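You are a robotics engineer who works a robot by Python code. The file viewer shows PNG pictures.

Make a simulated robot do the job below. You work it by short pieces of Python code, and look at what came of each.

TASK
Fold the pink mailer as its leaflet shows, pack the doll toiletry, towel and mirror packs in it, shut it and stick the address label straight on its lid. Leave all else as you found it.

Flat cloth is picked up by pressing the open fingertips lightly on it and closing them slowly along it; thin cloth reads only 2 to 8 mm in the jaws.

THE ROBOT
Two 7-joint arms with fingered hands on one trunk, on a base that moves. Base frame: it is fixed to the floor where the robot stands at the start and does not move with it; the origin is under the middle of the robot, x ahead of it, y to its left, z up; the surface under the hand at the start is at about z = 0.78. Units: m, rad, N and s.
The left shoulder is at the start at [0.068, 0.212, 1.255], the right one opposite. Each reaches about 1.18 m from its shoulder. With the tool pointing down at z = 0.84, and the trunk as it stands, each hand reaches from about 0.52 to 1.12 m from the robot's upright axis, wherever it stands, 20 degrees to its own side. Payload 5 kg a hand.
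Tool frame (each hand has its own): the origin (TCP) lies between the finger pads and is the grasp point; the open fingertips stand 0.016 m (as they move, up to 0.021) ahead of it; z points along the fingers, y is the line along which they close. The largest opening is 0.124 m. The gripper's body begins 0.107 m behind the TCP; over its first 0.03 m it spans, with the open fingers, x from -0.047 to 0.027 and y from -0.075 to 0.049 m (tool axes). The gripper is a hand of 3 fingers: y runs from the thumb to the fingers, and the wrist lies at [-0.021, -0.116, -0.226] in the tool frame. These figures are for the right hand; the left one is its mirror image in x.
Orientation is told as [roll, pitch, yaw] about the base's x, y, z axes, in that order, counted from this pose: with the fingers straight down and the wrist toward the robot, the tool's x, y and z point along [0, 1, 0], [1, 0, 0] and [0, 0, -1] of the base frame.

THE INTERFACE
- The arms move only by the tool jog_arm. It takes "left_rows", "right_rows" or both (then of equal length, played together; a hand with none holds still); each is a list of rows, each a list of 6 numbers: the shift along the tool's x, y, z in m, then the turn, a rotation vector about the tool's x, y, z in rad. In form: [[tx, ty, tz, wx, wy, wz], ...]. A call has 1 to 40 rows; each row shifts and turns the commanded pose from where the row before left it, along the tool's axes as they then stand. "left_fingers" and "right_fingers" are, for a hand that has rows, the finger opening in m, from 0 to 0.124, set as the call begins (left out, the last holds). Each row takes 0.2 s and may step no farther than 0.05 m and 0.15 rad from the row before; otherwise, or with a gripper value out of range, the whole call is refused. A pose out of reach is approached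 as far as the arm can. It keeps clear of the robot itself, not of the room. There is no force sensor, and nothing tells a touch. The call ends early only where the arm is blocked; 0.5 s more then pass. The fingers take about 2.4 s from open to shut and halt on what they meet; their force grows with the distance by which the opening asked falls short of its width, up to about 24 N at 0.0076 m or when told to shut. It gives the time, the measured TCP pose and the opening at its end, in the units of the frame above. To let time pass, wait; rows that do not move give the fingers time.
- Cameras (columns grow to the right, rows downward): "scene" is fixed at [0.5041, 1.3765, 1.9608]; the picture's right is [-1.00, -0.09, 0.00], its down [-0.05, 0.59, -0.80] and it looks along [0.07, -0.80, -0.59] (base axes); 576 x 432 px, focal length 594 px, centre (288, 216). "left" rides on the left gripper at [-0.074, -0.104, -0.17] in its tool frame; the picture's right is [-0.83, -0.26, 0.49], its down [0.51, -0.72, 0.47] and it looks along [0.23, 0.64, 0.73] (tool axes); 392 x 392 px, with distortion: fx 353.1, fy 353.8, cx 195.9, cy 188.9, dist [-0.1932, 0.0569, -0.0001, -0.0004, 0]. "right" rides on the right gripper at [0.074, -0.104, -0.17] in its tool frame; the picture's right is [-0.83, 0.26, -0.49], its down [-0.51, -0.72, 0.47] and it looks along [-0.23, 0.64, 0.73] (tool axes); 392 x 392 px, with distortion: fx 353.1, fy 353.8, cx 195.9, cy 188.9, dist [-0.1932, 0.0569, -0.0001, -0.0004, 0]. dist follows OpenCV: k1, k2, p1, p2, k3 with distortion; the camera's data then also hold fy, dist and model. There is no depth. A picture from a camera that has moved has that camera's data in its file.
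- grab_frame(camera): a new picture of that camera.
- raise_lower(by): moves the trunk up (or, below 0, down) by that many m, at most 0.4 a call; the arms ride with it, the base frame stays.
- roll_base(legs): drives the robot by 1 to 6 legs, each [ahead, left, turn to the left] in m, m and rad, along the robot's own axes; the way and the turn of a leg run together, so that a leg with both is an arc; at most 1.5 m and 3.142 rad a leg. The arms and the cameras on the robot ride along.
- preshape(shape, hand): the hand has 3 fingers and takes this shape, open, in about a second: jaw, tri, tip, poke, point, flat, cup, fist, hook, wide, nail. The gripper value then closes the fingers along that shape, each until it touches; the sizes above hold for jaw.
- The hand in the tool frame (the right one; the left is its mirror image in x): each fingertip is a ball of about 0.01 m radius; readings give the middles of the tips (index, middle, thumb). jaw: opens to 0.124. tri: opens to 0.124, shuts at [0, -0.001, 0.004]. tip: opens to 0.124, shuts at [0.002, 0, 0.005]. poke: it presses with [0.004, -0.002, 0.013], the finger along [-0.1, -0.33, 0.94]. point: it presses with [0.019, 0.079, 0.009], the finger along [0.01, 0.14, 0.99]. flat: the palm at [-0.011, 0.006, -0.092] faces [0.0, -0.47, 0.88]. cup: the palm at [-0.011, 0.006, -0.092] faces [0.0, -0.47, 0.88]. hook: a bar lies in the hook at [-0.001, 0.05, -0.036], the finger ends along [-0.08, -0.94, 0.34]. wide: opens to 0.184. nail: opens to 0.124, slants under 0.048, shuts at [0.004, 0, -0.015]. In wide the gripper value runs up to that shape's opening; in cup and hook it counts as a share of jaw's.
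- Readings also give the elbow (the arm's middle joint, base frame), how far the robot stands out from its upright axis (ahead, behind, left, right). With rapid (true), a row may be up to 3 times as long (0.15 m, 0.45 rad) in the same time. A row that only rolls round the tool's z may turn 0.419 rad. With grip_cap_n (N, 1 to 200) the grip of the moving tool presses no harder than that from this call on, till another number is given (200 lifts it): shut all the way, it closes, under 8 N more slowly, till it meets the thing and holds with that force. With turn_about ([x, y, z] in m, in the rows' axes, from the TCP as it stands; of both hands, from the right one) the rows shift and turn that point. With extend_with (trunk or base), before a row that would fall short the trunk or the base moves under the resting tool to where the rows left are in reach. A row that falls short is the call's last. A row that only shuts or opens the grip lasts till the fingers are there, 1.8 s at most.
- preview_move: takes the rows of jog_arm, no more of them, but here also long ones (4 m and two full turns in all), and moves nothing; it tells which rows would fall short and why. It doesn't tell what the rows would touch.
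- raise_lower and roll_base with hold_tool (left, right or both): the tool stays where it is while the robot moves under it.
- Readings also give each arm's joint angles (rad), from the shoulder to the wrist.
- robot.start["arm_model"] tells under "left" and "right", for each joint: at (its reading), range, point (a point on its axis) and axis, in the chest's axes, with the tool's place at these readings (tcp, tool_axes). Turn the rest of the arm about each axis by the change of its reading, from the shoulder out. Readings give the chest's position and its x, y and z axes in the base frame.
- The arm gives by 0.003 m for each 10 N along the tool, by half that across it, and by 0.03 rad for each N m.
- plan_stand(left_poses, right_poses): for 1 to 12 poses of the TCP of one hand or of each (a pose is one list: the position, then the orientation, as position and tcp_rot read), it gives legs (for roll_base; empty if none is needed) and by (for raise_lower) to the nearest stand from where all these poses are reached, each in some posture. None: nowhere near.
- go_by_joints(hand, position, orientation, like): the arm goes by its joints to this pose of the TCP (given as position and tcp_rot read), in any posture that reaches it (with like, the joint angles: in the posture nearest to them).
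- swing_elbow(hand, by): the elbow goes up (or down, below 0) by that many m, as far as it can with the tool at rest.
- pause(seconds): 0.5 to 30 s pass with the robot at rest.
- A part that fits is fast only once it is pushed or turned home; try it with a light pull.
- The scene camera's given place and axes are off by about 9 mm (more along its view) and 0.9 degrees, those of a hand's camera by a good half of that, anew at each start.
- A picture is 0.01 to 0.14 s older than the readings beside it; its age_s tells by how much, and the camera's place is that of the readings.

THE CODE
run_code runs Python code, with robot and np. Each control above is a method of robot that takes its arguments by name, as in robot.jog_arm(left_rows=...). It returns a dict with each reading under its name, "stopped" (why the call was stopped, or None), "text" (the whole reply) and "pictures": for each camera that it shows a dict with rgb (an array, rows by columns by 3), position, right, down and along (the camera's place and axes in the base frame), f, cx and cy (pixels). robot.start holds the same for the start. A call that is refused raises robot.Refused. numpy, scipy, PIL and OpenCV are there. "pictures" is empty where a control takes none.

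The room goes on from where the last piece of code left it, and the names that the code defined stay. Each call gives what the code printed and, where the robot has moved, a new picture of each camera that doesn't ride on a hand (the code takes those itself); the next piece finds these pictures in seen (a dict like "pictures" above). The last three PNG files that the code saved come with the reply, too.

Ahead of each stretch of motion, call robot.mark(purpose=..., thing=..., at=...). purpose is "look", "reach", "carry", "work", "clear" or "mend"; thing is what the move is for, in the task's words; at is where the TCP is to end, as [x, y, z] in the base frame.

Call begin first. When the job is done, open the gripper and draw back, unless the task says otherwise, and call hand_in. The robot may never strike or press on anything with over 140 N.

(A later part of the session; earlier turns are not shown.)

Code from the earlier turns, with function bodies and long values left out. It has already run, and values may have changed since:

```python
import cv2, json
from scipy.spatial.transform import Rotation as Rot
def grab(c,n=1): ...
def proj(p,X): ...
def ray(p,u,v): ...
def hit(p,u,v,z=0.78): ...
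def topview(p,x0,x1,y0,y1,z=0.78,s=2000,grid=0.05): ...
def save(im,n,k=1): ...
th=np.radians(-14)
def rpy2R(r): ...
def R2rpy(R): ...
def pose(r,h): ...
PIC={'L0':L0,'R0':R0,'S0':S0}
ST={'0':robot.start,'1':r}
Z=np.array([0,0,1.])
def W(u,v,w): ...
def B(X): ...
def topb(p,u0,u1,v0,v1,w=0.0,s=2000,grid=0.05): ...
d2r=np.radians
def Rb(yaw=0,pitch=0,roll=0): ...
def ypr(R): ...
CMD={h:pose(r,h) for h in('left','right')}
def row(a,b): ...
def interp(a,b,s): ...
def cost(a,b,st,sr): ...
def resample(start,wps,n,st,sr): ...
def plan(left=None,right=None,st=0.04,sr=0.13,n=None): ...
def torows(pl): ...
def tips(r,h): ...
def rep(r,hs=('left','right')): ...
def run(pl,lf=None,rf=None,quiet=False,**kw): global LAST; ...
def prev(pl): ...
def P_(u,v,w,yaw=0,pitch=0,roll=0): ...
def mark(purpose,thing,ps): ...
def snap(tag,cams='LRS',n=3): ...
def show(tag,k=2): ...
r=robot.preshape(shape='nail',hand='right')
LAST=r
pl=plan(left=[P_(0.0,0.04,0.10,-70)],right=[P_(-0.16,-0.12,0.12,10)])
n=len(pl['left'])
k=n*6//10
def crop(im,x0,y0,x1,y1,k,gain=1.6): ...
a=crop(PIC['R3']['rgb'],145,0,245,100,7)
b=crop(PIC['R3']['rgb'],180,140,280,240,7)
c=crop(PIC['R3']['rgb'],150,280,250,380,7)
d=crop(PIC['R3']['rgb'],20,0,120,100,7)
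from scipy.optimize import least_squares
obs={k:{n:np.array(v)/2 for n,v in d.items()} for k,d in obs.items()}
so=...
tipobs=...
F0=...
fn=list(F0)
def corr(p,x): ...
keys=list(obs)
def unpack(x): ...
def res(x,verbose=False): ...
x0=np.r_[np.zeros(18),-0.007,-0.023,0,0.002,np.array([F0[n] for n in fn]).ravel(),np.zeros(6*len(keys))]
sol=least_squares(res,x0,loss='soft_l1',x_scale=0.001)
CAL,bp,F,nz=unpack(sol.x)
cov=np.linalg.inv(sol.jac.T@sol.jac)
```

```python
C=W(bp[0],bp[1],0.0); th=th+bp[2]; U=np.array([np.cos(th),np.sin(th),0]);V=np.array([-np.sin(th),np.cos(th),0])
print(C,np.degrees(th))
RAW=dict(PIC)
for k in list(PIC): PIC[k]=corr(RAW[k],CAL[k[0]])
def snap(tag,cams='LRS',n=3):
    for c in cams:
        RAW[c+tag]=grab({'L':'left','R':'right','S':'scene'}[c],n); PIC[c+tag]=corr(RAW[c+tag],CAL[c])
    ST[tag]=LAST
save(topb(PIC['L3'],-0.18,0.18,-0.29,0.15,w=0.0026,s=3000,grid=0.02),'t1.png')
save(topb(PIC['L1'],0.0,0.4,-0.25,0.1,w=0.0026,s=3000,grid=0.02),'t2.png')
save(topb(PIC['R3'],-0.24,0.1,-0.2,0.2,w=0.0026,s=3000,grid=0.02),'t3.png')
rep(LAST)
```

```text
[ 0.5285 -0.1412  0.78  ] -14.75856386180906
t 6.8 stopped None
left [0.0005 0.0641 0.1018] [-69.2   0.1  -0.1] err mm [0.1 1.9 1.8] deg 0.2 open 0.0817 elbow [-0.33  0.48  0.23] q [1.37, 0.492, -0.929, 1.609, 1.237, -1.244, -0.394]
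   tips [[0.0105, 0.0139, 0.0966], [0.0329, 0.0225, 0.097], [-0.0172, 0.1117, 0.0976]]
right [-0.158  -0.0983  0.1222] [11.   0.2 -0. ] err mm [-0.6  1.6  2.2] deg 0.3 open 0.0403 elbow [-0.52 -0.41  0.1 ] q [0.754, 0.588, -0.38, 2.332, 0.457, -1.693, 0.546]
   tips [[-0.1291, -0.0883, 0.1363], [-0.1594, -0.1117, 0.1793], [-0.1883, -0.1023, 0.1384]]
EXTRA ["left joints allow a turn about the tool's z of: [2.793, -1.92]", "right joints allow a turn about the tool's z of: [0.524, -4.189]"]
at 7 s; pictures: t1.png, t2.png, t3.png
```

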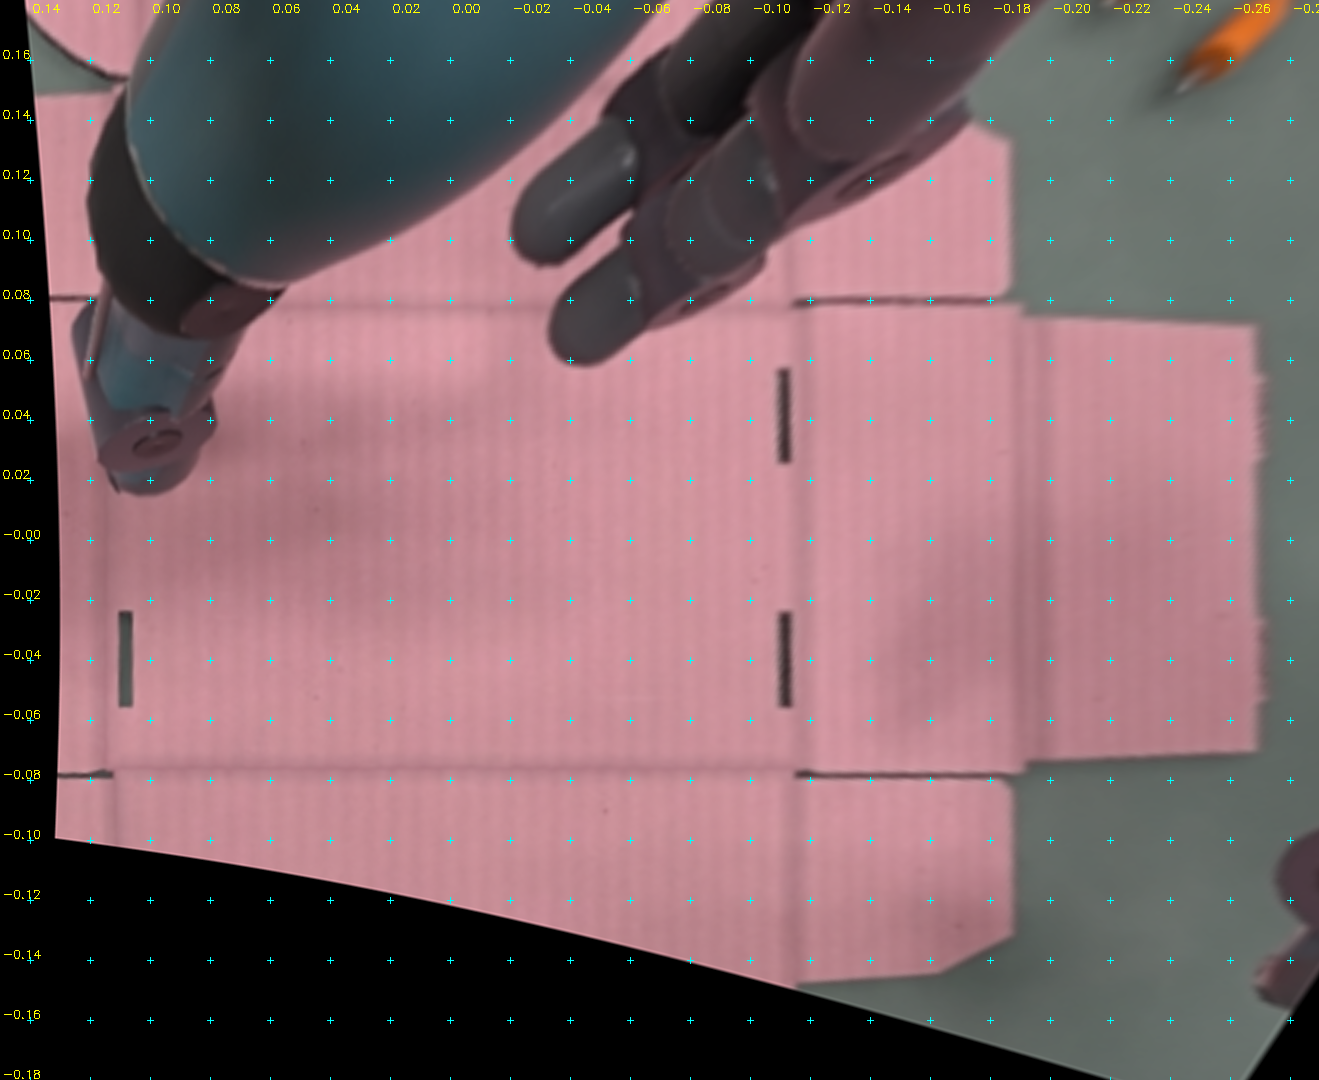

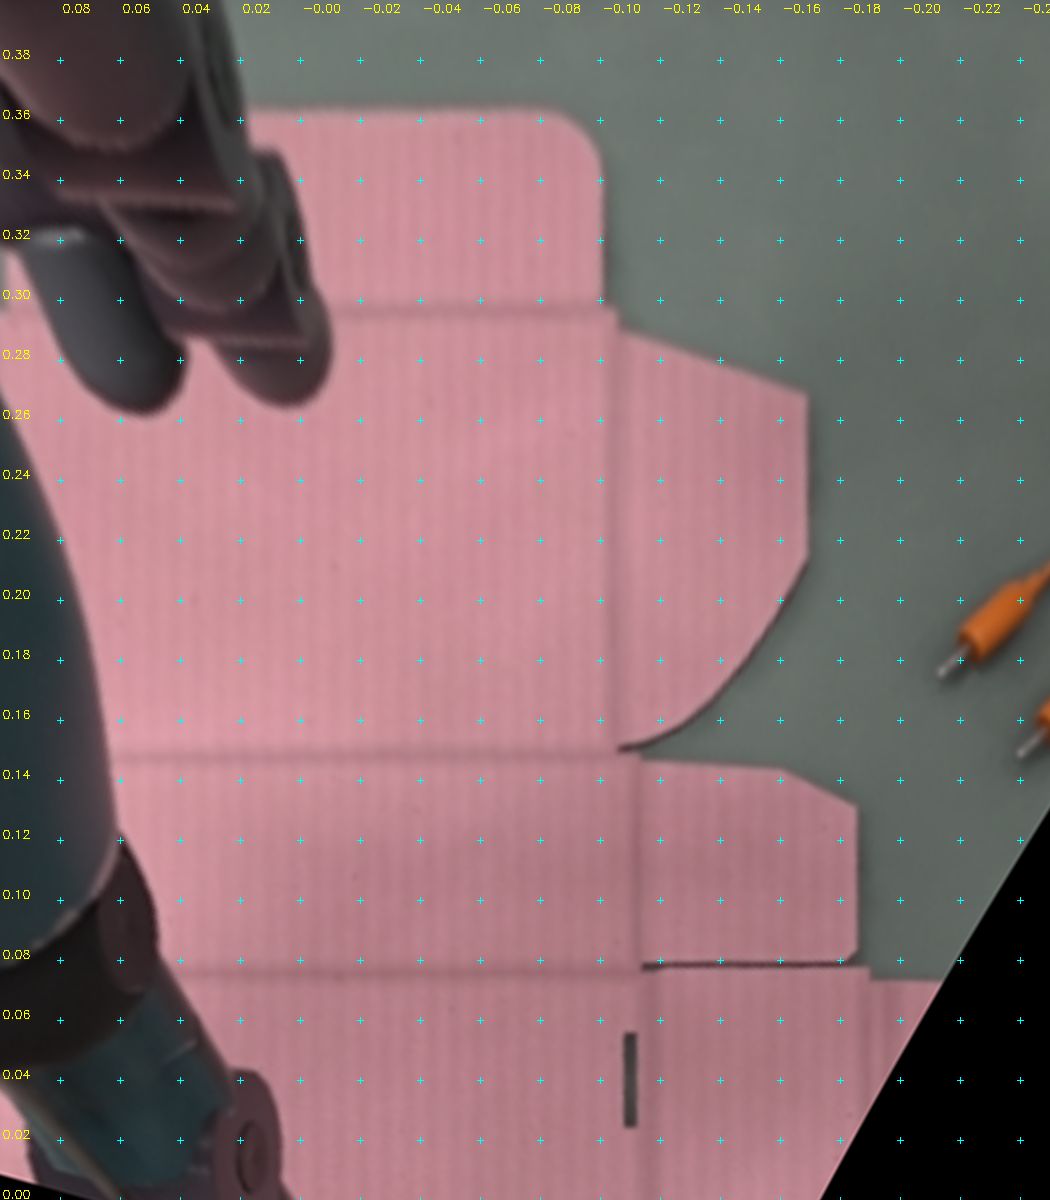

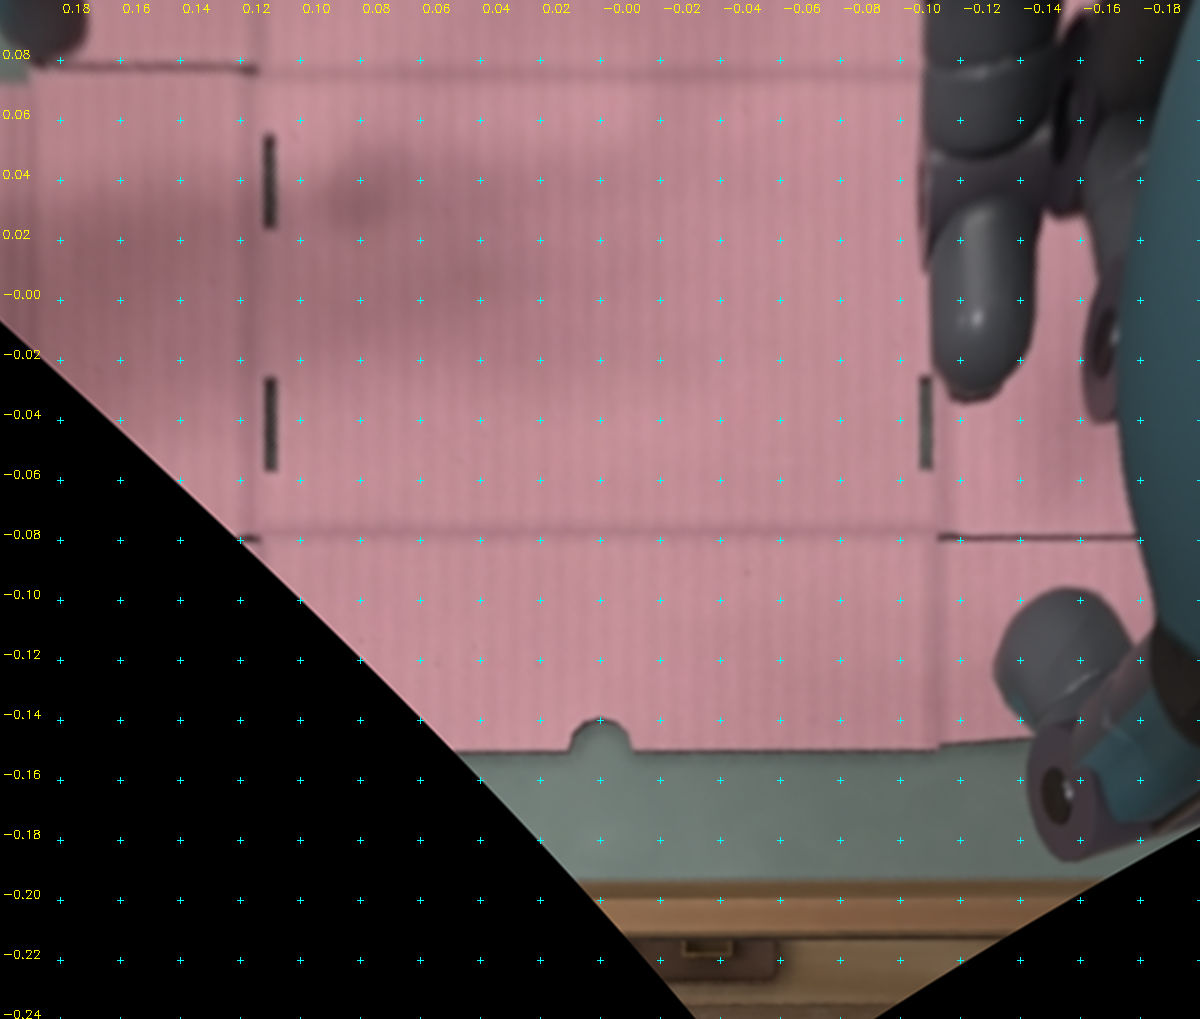

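```python
mark('reach','pink mailer front wall',P_(-0.134,-0.06,0.0))
pl=plan(left=[P_(0.0,0.06,0.06,-95),P_(0.0,0.06,0.019,-100)],right=[P_(-0.134,-0.06,0.04,0,-3),P_(-0.134,-0.06,0.004,0,-3)],st=0.03)
run(pl,lf=0.06); snap('4'); show('4'); print(LAST['right_fingertips'],LAST['left_fingertips'])
```

```text
t 8.3 stopped None
left [-0.001   0.0583  0.0225] [-99.9  -0.1   0.2] err mm [-1.  -1.7  3.5] deg 0.2 open 0.0596 elbow [-0.32  0.43  0.22] q [1.377, 0.391, -0.984, 1.325, 1.487, -1.36, -1.084]
   tips [[-0.0155, 0.0205, 0.0174], [0.0073, 0.0159, 0.018], [0.0063, 0.0984, 0.0178]]
right [-0.1335 -0.0614  0.0069] [ 0.4 -2.9 -0.2] err mm [ 0.5 -1.4  2.9] deg 0.5 open 0.0403 elbow [-0.56 -0.36  0.06] q [0.637, 0.48, -0.518, 2.178, 0.096, -1.51, 0.693]
   tips [[-0.104, -0.0568, 0.0226], [-0.1404, -0.0742, 0.0638], [-0.1648, -0.0598, 0.0214]]
EXTRA ["left joints allow a turn about the tool's z of: [2.094, -2.618]", "right joints allow a turn about the tool's z of: [1.571, -4.363]"]
[[0.0043, 0.0303, -0.0142], [-0.0129, -0.0041, -0.0571], [0.0018, -0.0305, -0.0161]] [[-0.0077, 0.0397, 0.0051], [0.0155, 0.0403, 0.0046], [0.0003, -0.0408, 0.0047]]
at 8 s; pictures: scene, h.png
```

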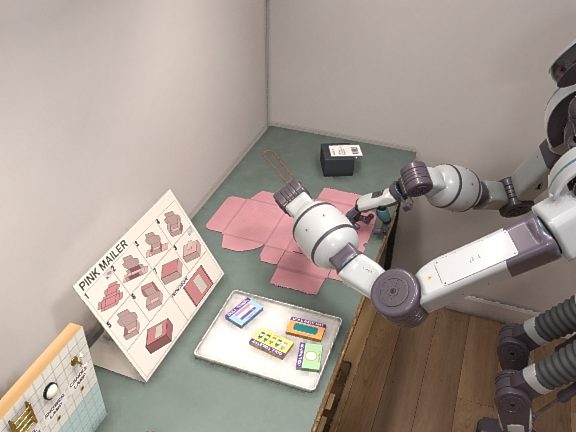

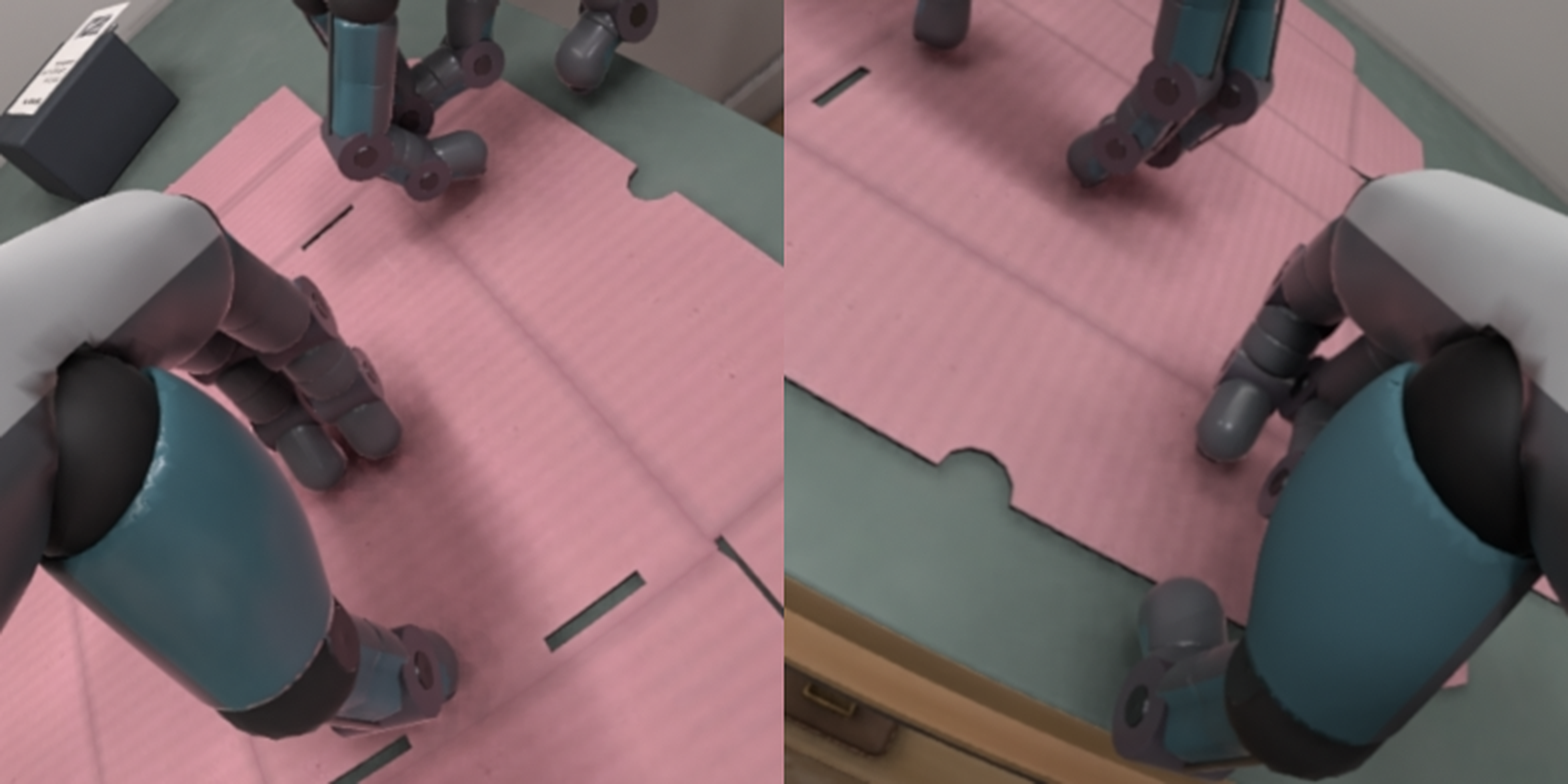

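```python
def sh(h,du=0,dv=0,dw=0,base=None):
    p,R=base or CMD[h]; return (p+du*U+dv*V+dw*Z,R)
def brief(r,hs=('left','right')):
    for h in hs:
        p,R=pose(r,h); print(h[0],'cmd',B(CMD[h][0]),'err',((B(p)-B(CMD[h][0]))*1000).round(1),'rot',np.degrees(Rot.from_matrix(R@CMD[h][1].T).as_rotvec()@np.stack([U,V,Z],1)).round(1),'o',r[h+'_opening'],'ft',(np.array(r[h+'_fingertips'])*1000).round(1).tolist(),'w',(tips(r,h)[:,2]*1000).round(1))
print(LAST['chest position'])
for dl,dr in [(0.004,0.005),(0.002,0.002),(0.002,0.002)]:
    r=run(plan(left=[sh('left',dw=-dl)],right=[sh('right',dw=-dr)]),quiet=True); brief(r)
print(LAST['chest position'])
snap('5'); show('5')
```

```text
[-0.1369, 0.0856, 1.2642]
l cmd [-0.     0.06   0.015] err [-0.1 -0.2  4.2] rot [-0.  -0.1  0.2] o 0.0597 ft [[-7.7, 39.7, 5.1], [15.5, 40.3, 4.6], [0.3, -40.8, 4.7]] w [14.1 14.6 14.5]
r cmd [-0.134 -0.06  -0.001] err [-1.9 -1.6  1.5] rot [-0.2  0.1  0.4] o 0.0403 ft [[4.3, 30.3, -14.2], [-12.9, -4.1, -57.1], [1.8, -30.5, -16.1]] w [16.2 57.4 15. ]
l cmd [-0.     0.06   0.013] err [0.1 0.  5.9] rot [-0.5  0.  -0. ] o 0.0606 ft [[-7.7, 39.7, 5.1], [15.5, 40.3, 4.6], [0.2, -40.6, 2.6]] w [14.1 14.7 15.9]
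r cmd [-0.134 -0.06  -0.003] err [ 0.3 -2.   2.6] rot [-0.2 -0.2  0.4] o 0.0403 ft [[4.3, 30.3, -14.2], [-12.9, -4.1, -57.1], [1.8, -30.5, -16.1]] w [15.4 56.4 14. ]
l cmd [-0.     0.06   0.011] err [-3.2 -0.7  8.5] rot [-0.  -0.2 -0. ] o 0.0599 ft [[-8.8, 38.2, 4.2], [15.2, 39.9, 3.4], [0.2, -40.6, 2.6]] w [15.3 16.1 16.9]
r cmd [-0.134 -0.06  -0.005] err [-0.2 -1.   2.6] rot [-0.2 -0.2  0.4] o 0.0402 ft [[4.3, 30.3, -14.2], [-12.9, -4.1, -57.1], [1.8, -30.5, -16.1]] w [13.4 54.4 12. ]
[-0.1385, 0.0869, 1.2637]
at 11 s; pictures: scene, h.png
```

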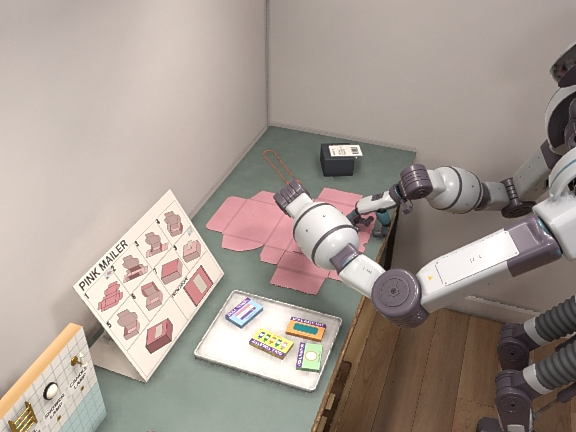

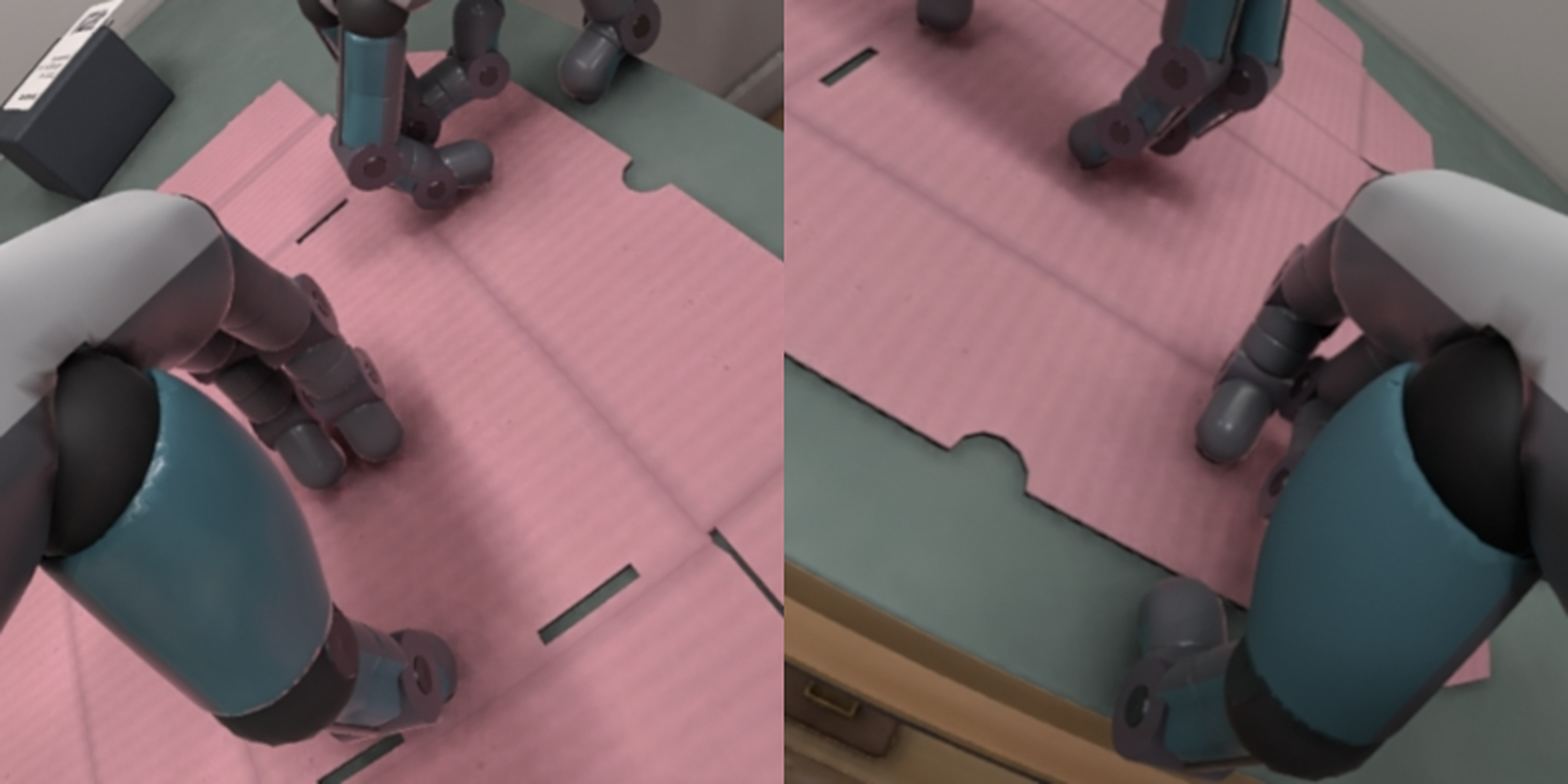

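```python
r=run(plan(right=[sh('right',dw=-0.002)]),quiet=True); brief(r)
snap('6',n=6)
def two(tag,bl,br,k=7,name='z.png',gain=1.4):
    save(np.hstack([crop(PIC['L'+tag]['rgb'],*bl,k,gain),crop(PIC['R'+tag]['rgb'],*br,k,gain)]),name)
two('6',(220,0,340,120),(150,260,270,380),6)
```

```text
l cmd [-0.     0.06   0.011] err [-3.5 -0.4  8.8] rot [-0.1 -0.2 -0. ] o 0.0597 ft [[-8.8, 39.0, 4.6], [15.0, 40.0, 5.3], [0.0, -40.7, 3.6]] w [15.2 14.6 16.2]
r cmd [-0.134 -0.06  -0.007] err [ 0.2 -0.7  4.2] rot [-0.1 -0.4  0.3] o 0.0401 ft [[3.6, 28.3, -14.5], [-12.9, -4.1, -57.1], [1.8, -30.5, -16.1]] w [13.4 54.  11.4]
at 12 s; pictures: scene, z.png
```

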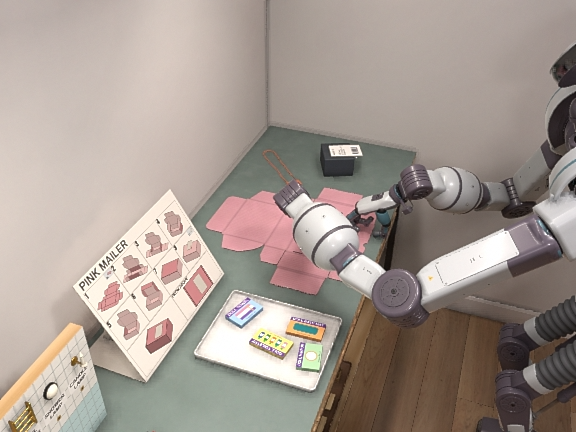

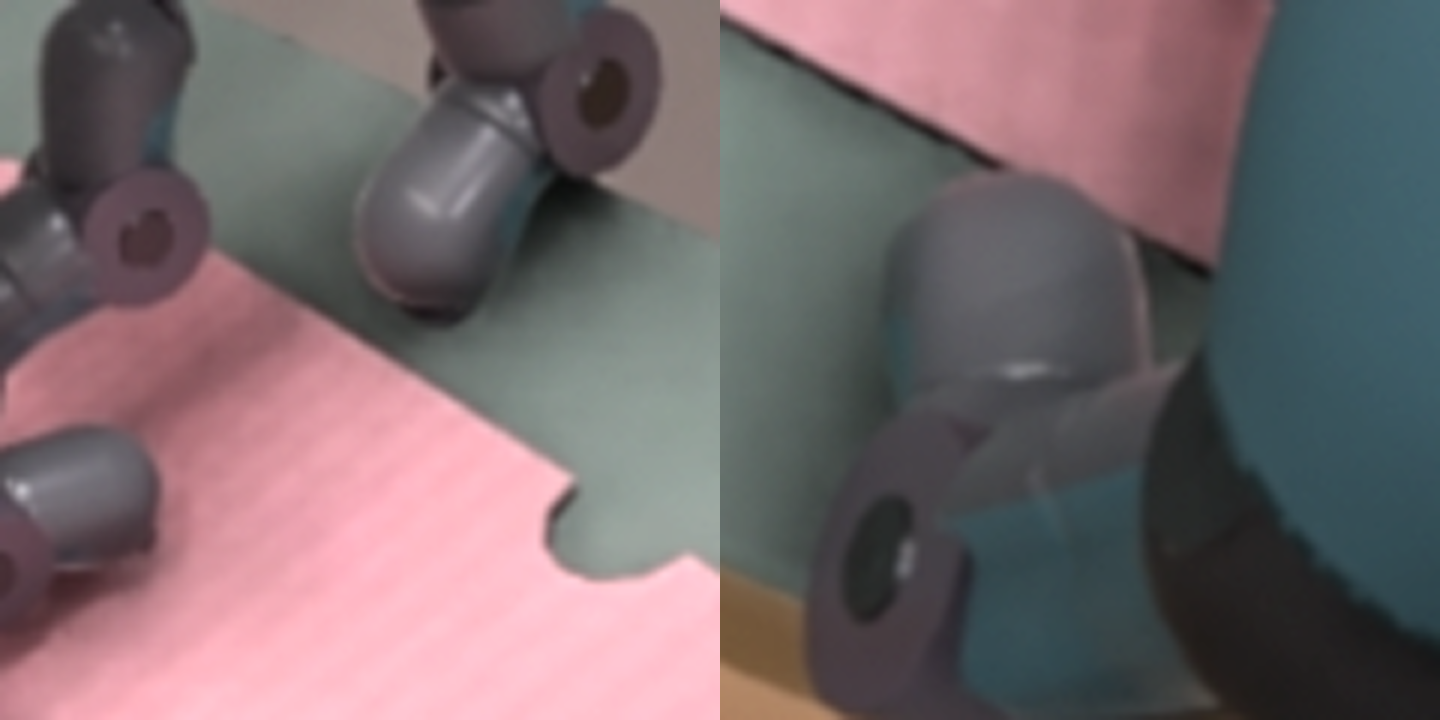

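```python
def rot_about(ps,pt,axis,deg):
    Q=Rot.from_rotvec(np.asarray(axis)*d2r(deg)).as_matrix(); return (pt+Q@(ps[0]-pt),Q@ps[1])
def toolpt(ps,x): return ps[0]+ps[1]@np.asarray(x)
NT=np.array([0.0018,-0.0245,-0.0045])
mark('work','pink mailer front wall',sh('right',du=0.013))
a=rot_about(CMD['right'],toolpt(CMD['right'],NT),V,-2.5); a=sh('right',du=0.003,dw=-0.001,base=a)
r=run(plan(right=[a,sh('right',du=0.009,base=a)],n=4),quiet=True); brief(r)
snap('7',n=6); two('7',(220,0,340,120),(150,260,270,380),6)
```

```text
l cmd [-0.     0.06   0.011] err [-3.3 -0.3  8.9] rot [-0.1 -0.1 -0.1] o 0.0603 ft [[-8.8, 40.5, 4.5], [15.0, 40.0, 5.3], [0.0, -40.7, 3.6]] w [15.5 14.7 16.2]
r cmd [-0.1219 -0.06   -0.0069] err [-1.1  1.3  5.1] rot [0.3 0.1 0.3] o 0.0407 ft [[3.6, 31.9, -13.5], [-12.9, -4.1, -57.1], [3.5, -32.2, -16.2]] w [14.7 54.6 11.3]
at 13 s; pictures: scene, z.png
```

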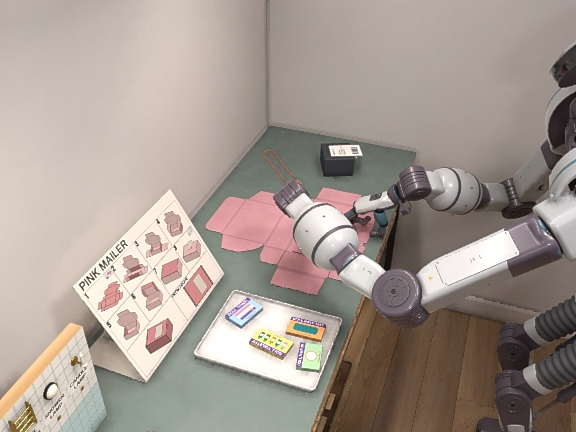

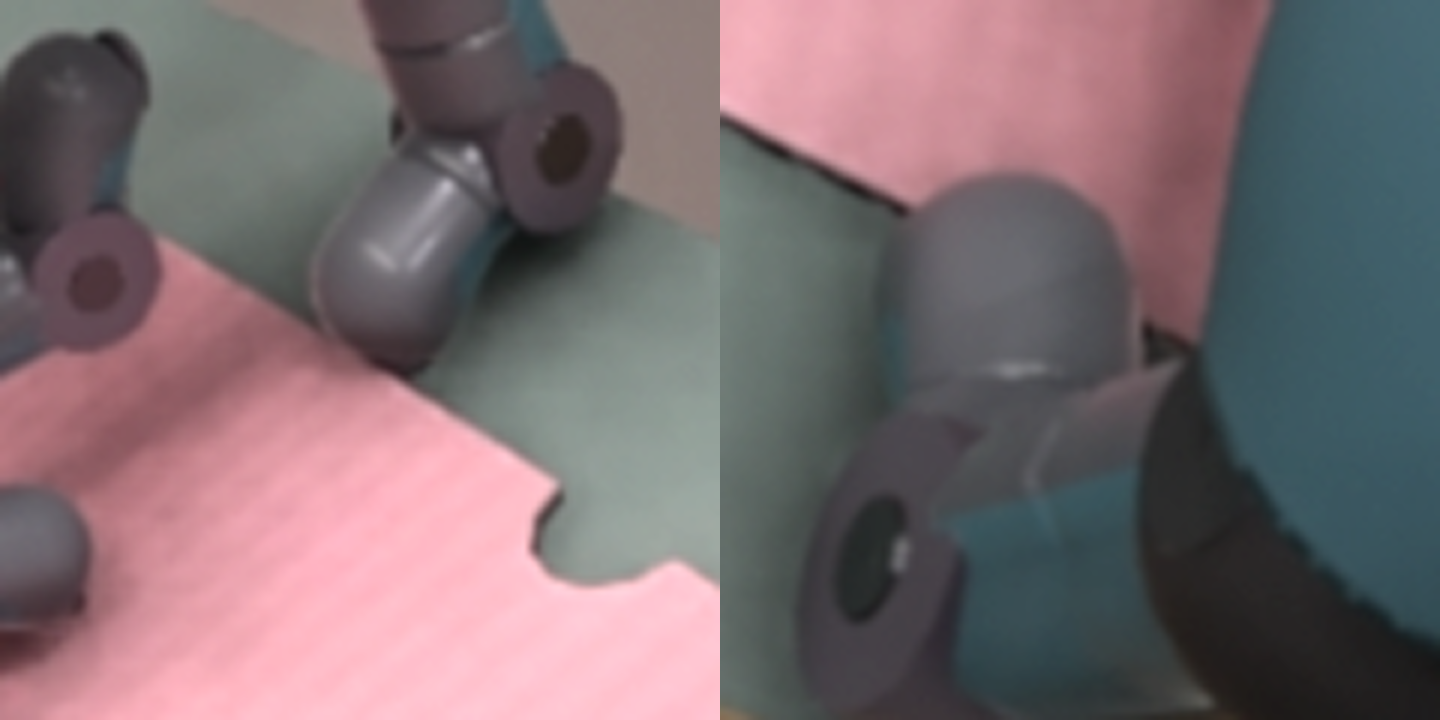

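```python
A0=CMD['right']; Rw=0.0735
def arcF(phi,extra=0.001): return sh('right',du=Rw*(1-np.cos(d2r(phi)))+extra,dw=Rw*np.sin(d2r(phi)),base=A0)
r=run(plan(right=[arcF(p) for p in (2,5,8,11,14)],n=5),quiet=True); brief(r)
snap('8',n=6); show('8')
```

```text
l cmd [-0.     0.06   0.011] err [0.  0.1 7.5] rot [-0.4 -0.   0.1] o 0.0604 ft [[-8.3, 39.7, 4.5], [15.0, 40.0, 5.3], [0.0, -40.7, 3.6]] w [14.3 13.5 14.6]
r cmd [-0.1187 -0.06    0.0109] err [0.4 1.4 1.4] rot [ 0.3 -0.1  0.3] o 0.0413 ft [[3.0, 30.9, -14.6], [-12.9, -4.1, -57.1], [3.5, -31.6, -16.9]] w [29.8 68.7 26.1]
at 15 s; pictures: scene, h.png
```

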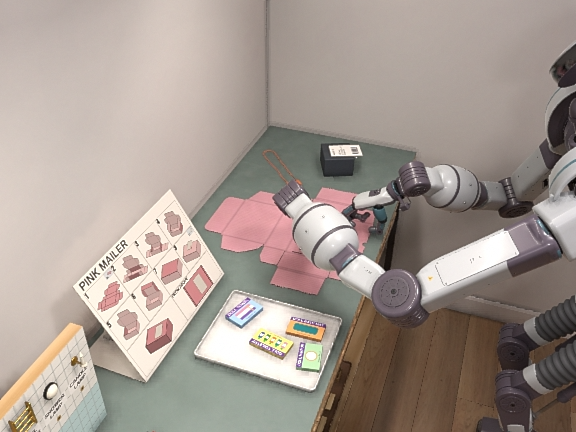

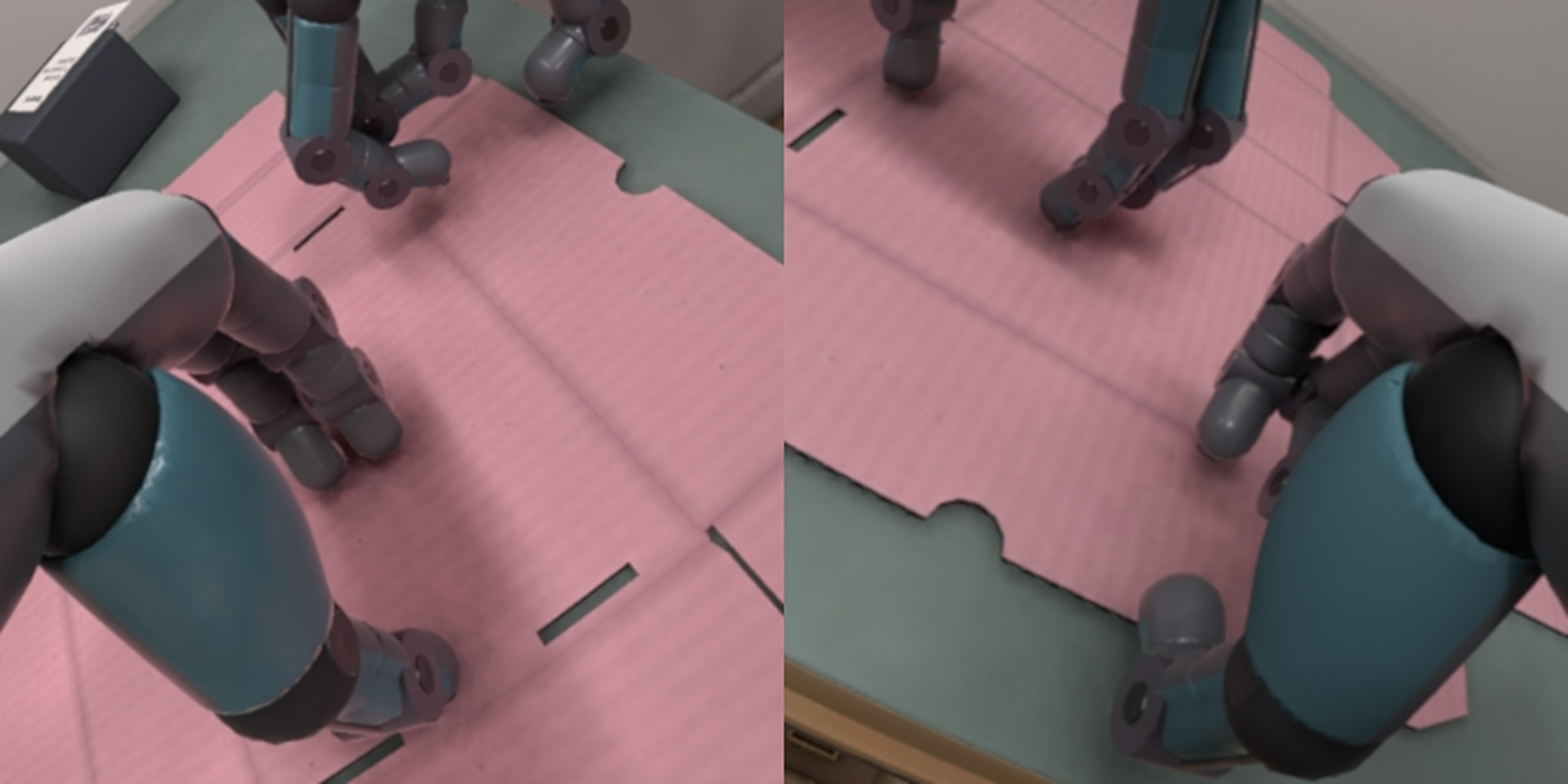

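```python
def at_tip(tip_tool,u,v,w,yaw=0,pitch=0,roll=0):
    R=Rb(yaw,pitch,roll); return (W(u,v,w)-R@np.asarray(tip_tool),R)
TN=np.array([0.0025,-0.031,-0.0163])
pl=plan(left=[sh('left',du=-0.088)],right=[at_tip(TN,-0.21,-0.06,0.03,0,-18),at_tip(TN,-0.265,-0.06,0.015,0,-35),at_tip(TN,-0.268,-0.06,-0.012,0,-40)],st=0.012,sr=0.08)
print(len(pl['left'])); x=prev(pl)
if 'every row is in reach' in x['text']:
    mark('carry','pink mailer',pl['left'][-1])
    run(pl); snap('9'); show('9')
    save(topb(PIC['S9'],-0.3,0.35,-0.32,0.32,w=0.0026,s=1500),'t1.png')
```

```text
12
every row is in reach
left fingertips at the last pose, as now bent (base frame): [[0.434, -0.093, 0.787], [0.456, -0.104, 0.787], [0.476, -0.024, 0.788]]
right fingertips at the last pose, as now bent (base frame): [[0.3, -0.142, 0.808], [0.244, -0.144, 0.818], [0.253, -0.13, 0.77]]
t 17.8 stopped None
left [-0.0867  0.0612  0.0193] [-99.7  -0.3   0.5] err mm [1.3 1.2 8.3] deg 0.6 open 0.0606 elbow [-0.36  0.48  0.2 ] q [1.281, 0.508, -0.995, 1.609, 1.45, -1.316, -0.935]
   tips [[-0.1013, 0.0234, 0.0144], [-0.0786, 0.0192, 0.0143], [-0.0782, 0.1014, 0.016]]
right [-0.2336 -0.061  -0.0032] [  0.2 -40.    0.1] err mm [0.2 1.5 1.4] deg 0.2 open 0.0413 elbow [-0.79 -0.38  0.07] q [0.094, 0.518, -0.545, 2.302, -0.904, -0.843, 1.159]
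   tips [[-0.2205, -0.0582, 0.0273], [-0.2734, -0.0741, 0.0379], [-0.2687, -0.0576, -0.0106]]
EXTRA ["left joints allow a turn about the tool's z of: [2.443, -2.443]", "right joints allow a turn about the tool's z of: [0.698, -5.061]"]
at 18 s; pictures: scene, h.png, t1.png
```

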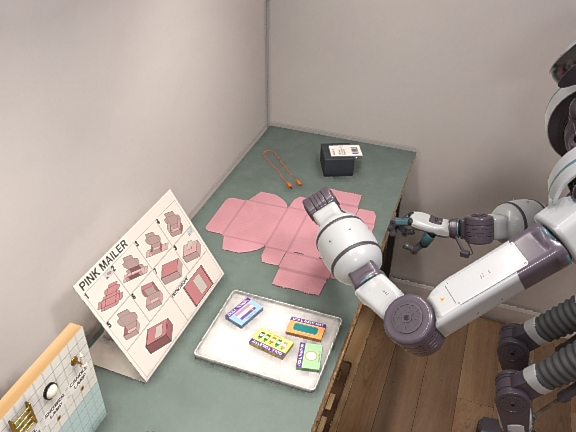

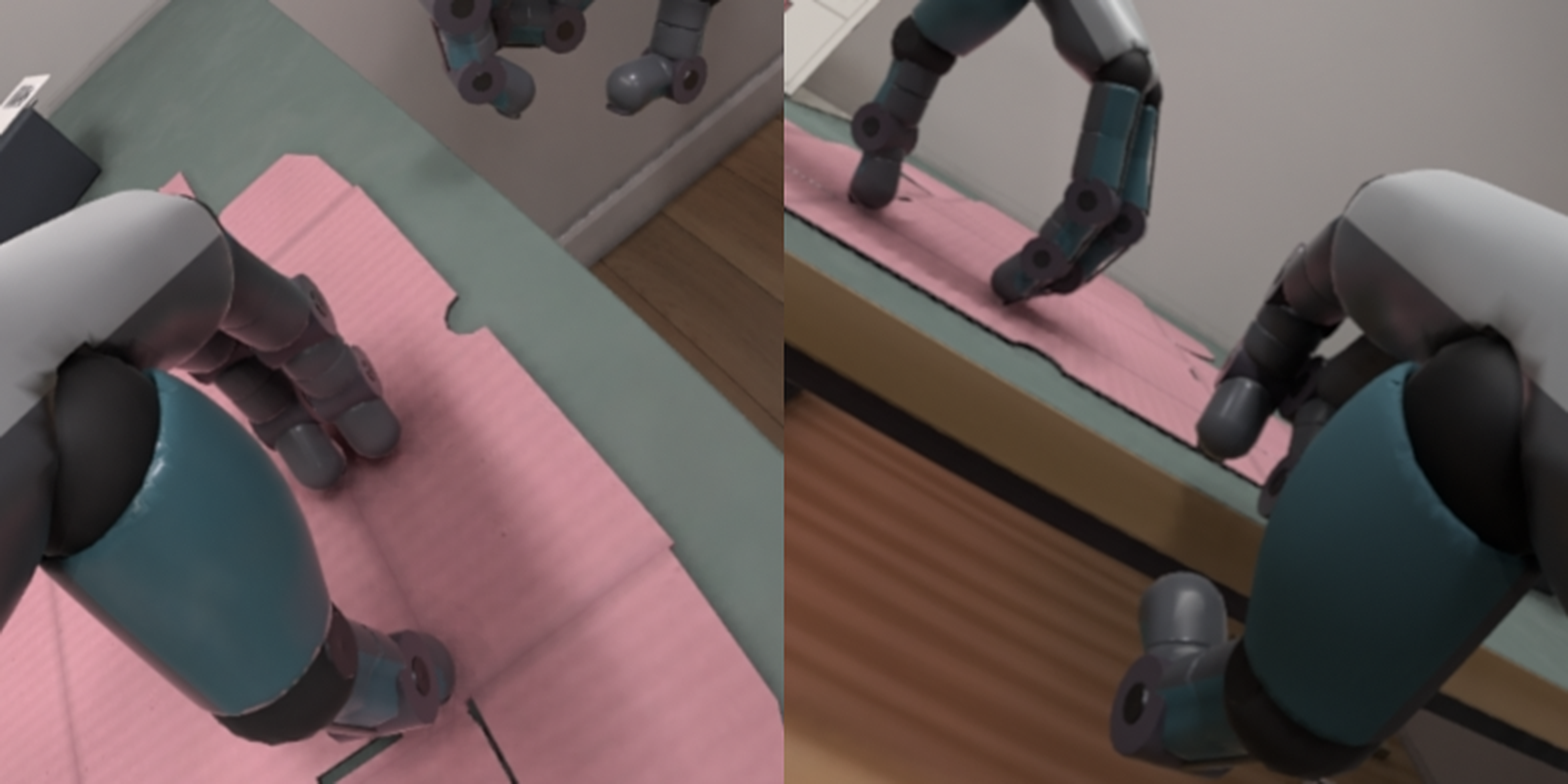

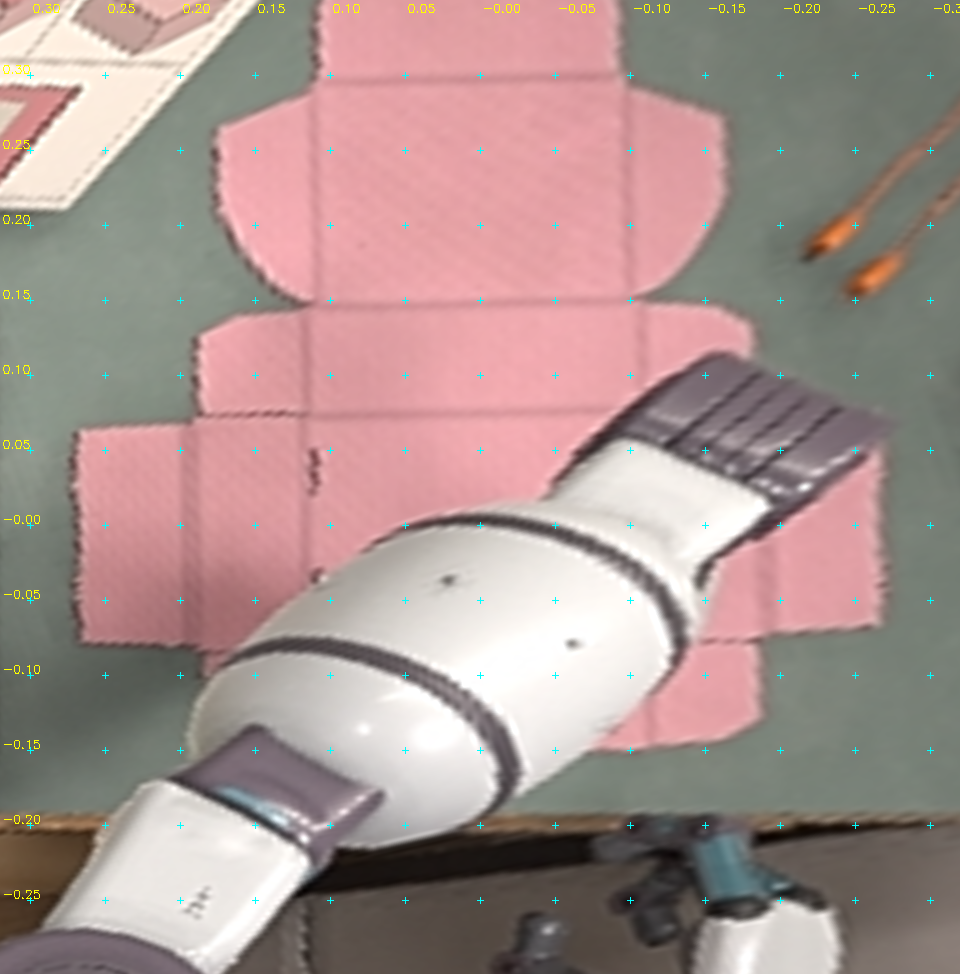

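```python
hD,hL,hE=0.076,0.116,0.113
def mir(P,su=1,sv=1): return [(su*a,sv*b) for a,b in P]
ear=[(0.080,0.113),(0.080,0.181),(0.084,0.185),(0.1313,0.185),(0.1437,0.161),(0.147,0.113)]
wing=[(0.150,0.105),(0.153,0.118),(0.165,0.135),(0.185,0.151),(0.2146,0.1685),(0.2683,0.1685),(0.290,0.105)]
PAN={'base':(None,None,[(-hD,-hL),(hD,-hL),(hD,hL),(-hD,hL)]),
'front':('base',((-hD,0),(0,1,0)),[(-hD,-hE),(-0.1495,-hE),(-0.1495,-0.01),(-0.141,-0.006),(-0.141,0.006),(-0.1495,0.01),(-0.1495,hE),(-hD,hE)]),
'back':('base',((hD,0),(0,-1,0)),[(hD,-hE),(0.1485,-hE),(0.1485,hE),(hD,hE)]),
'lid':('back',((0.1485,0),(0,-1,0)),[(0.1485,-0.105),(0.297,-0.105),(0.297,0.105),(0.1485,0.105)]),
'tuck':('lid',((0.297,0),(0,-1,0)),[(0.297,-0.101),(0.347,-0.101),(0.359,-0.096),(0.364,-0.083),(0.364,0.083),(0.359,0.096),(0.347,0.101),(0.297,0.101)])}
for s,n in((1,'L'),(-1,'R')):
    PAN['eF'+n]=('front',((0,s*hE),(s,0,0)),mir(ear,-1,s)); PAN['eB'+n]=('back',((0,s*hE),(s,0,0)),mir(ear,1,s))
    PAN['w'+n]=('lid',((0,s*0.105),(s,0,0)),mir(wing,1,s))
    PAN['o'+n]=('base',((0,s*hL),(s,0,0)),mir([(-0.0775,hL),(-0.0775,0.191),(0.0775,0.191),(0.0775,hL)],1,s))
    PAN['b'+n]=('o'+n,((0,s*0.191),(s,0,0)),mir([(-0.0735,0.191),(-0.073,0.199),(0.073,0.199),(0.0735,0.191)],1,s))
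    PAN['i'+n]=('b'+n,((0,s*0.199),(s,0,0)),mir([(-0.073,0.199),(-0.0702,0.2662),(-0.054,0.2662),(-0.053,0.2695),(-0.027,0.2695),(-0.026,0.2662),(0.026,0.2662),(0.027,0.2695),(0.053,0.2695),(0.054,0.2662),(0.0702,0.2662),(0.073,0.199)],1,s))
WB=0.0022
def frames(bx):
    T={}; R=Rot.from_euler('xyz',d2r([bx.get('roll',0),bx.get('pitch',0),bx['yaw']])).as_matrix()
    T['base']=(R,np.array([bx['u'],bx['v'],WB+bx.get('w',0)]))
    for n,(par,hg,_) in PAN.items():
        if par is None: continue
        Rp,tp=T[par]; h=np.r_[hg[0],0]; Q=Rot.from_rotvec(np.array(hg[1])*d2r(bx.get(n,0))).as_matrix()
        T[n]=(Rp@Q,tp+Rp@(h-Q@h))
    return T
def bpt(bx,pan,a,b,c=0,T=None):
    R,t=(T or frames(bx))[pan]; return t+R@np.array([a,b,c])
def Wv(x): x=np.asarray(x); return W(x[...,0],x[...,1],x[...,2])
def drawline(im,p,A,Bq,k,col,off=(0,0)):
    X=A+np.linspace(0,1,12)[:,None]*(Bq-A); d=X-p['position']; z=d@p['along']
    ok=(z>0.02)&(np.hypot(d@p['right'],d@p['down'])<1.1*z)
    uv=(proj(p,X)-off)*k
    for i in range(11):
        if ok[i] and ok[i+1]: cv2.line(im,tuple(int(x) for x in (uv[i]*16-8)),tuple(int(x) for x in (uv[i+1]*16-8)),col,1,cv2.LINE_AA,4)
def overlay(p,bx,k=2,box=None,gain=1.2,only=None):
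    H,Wd=p['rgb'].shape[:2]; box=box or (0,0,Wd,H)
    im=crop(p['rgb'],*box,k,gain); 
    if bx is None: return im
    T=frames(bx); polys=[(n,P) for n,(_,_,P) in PAN.items() if only is None or n in only]
    polys+=[('base',[(su*0.024,sv*0.107),(su*0.056,sv*0.107),(su*0.056,sv*0.1115),(su*0.024,sv*0.1115)]) for su in(1,-1) for sv in (1,-1)]
    for n,P in polys:
        X=Wv(np.array([bpt(bx,n,a,b,T=T) for a,b in P]))
        col={'e':(255,255,0),'i':(0,255,0),'o':(0,200,255),'w':(255,128,0)}.get(n[0],(0,80,255))
        for i in range(len(X)): drawline(im,p,X[i],X[(i+1)%len(X)],k,col,box[:2])
    return im
def fitbox(bx,free,pts,verbose=True):
    # pts: (picname,panel,a,b,px,py) in original pixels
    def f(x):
        b=dict(bx);b.update(zip(free,x));T=frames(b)
        return np.concatenate([proj(PIC[k],Wv(bpt(b,n,a,c,T=T)))-[x_,y_] for k,n,a,c,x_,y_ in pts])
    s=least_squares(f,[bx.get(n,0) for n in free],x_scale=[0.001 if n in 'uvw' else 0.5 for n in free],loss='soft_l1')
    b=dict(bx);b.update(zip(free,map(float,s.x)))
    if verbose: print({n:round(b[n],4) for n in free},'res',s.fun.round(1))
    return b
def ov(tag,bx=None,k=2,name='h.png',only=None): save(np.hstack([overlay(PIC[c+tag],bx,k,only=only) for c in 'LR']),name)
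BX=dict(u=0.0,v=0.003,yaw=1.6)
BX=fitbox(BX,['u','v','yaw'],[('L9','base',-0.0783,0.1136,470/2,700/2),('L9','front',-0.1495,0.113,669/2,546/2),('L9','front',-0.1495,-0.113,357/2,185/2),('L9','eFR',-0.1313,-0.185,284/2,154/2),('L9','eFR',-0.1437,-0.161,318/2,156/2)])
ov('9',BX); save(overlay(PIC['S9'],BX,5,(190,160,420,310),1.0),'z.png')
```

```text
{'u': 0.0001, 'v': 0.0007, 'yaw': 1.1673} res [-1.5  1.4  2.1 -0.5 -0.4 -0.7 -0.  -0.4 -1.7 -0.8]
at 18 s; pictures: h.png, z.png
```

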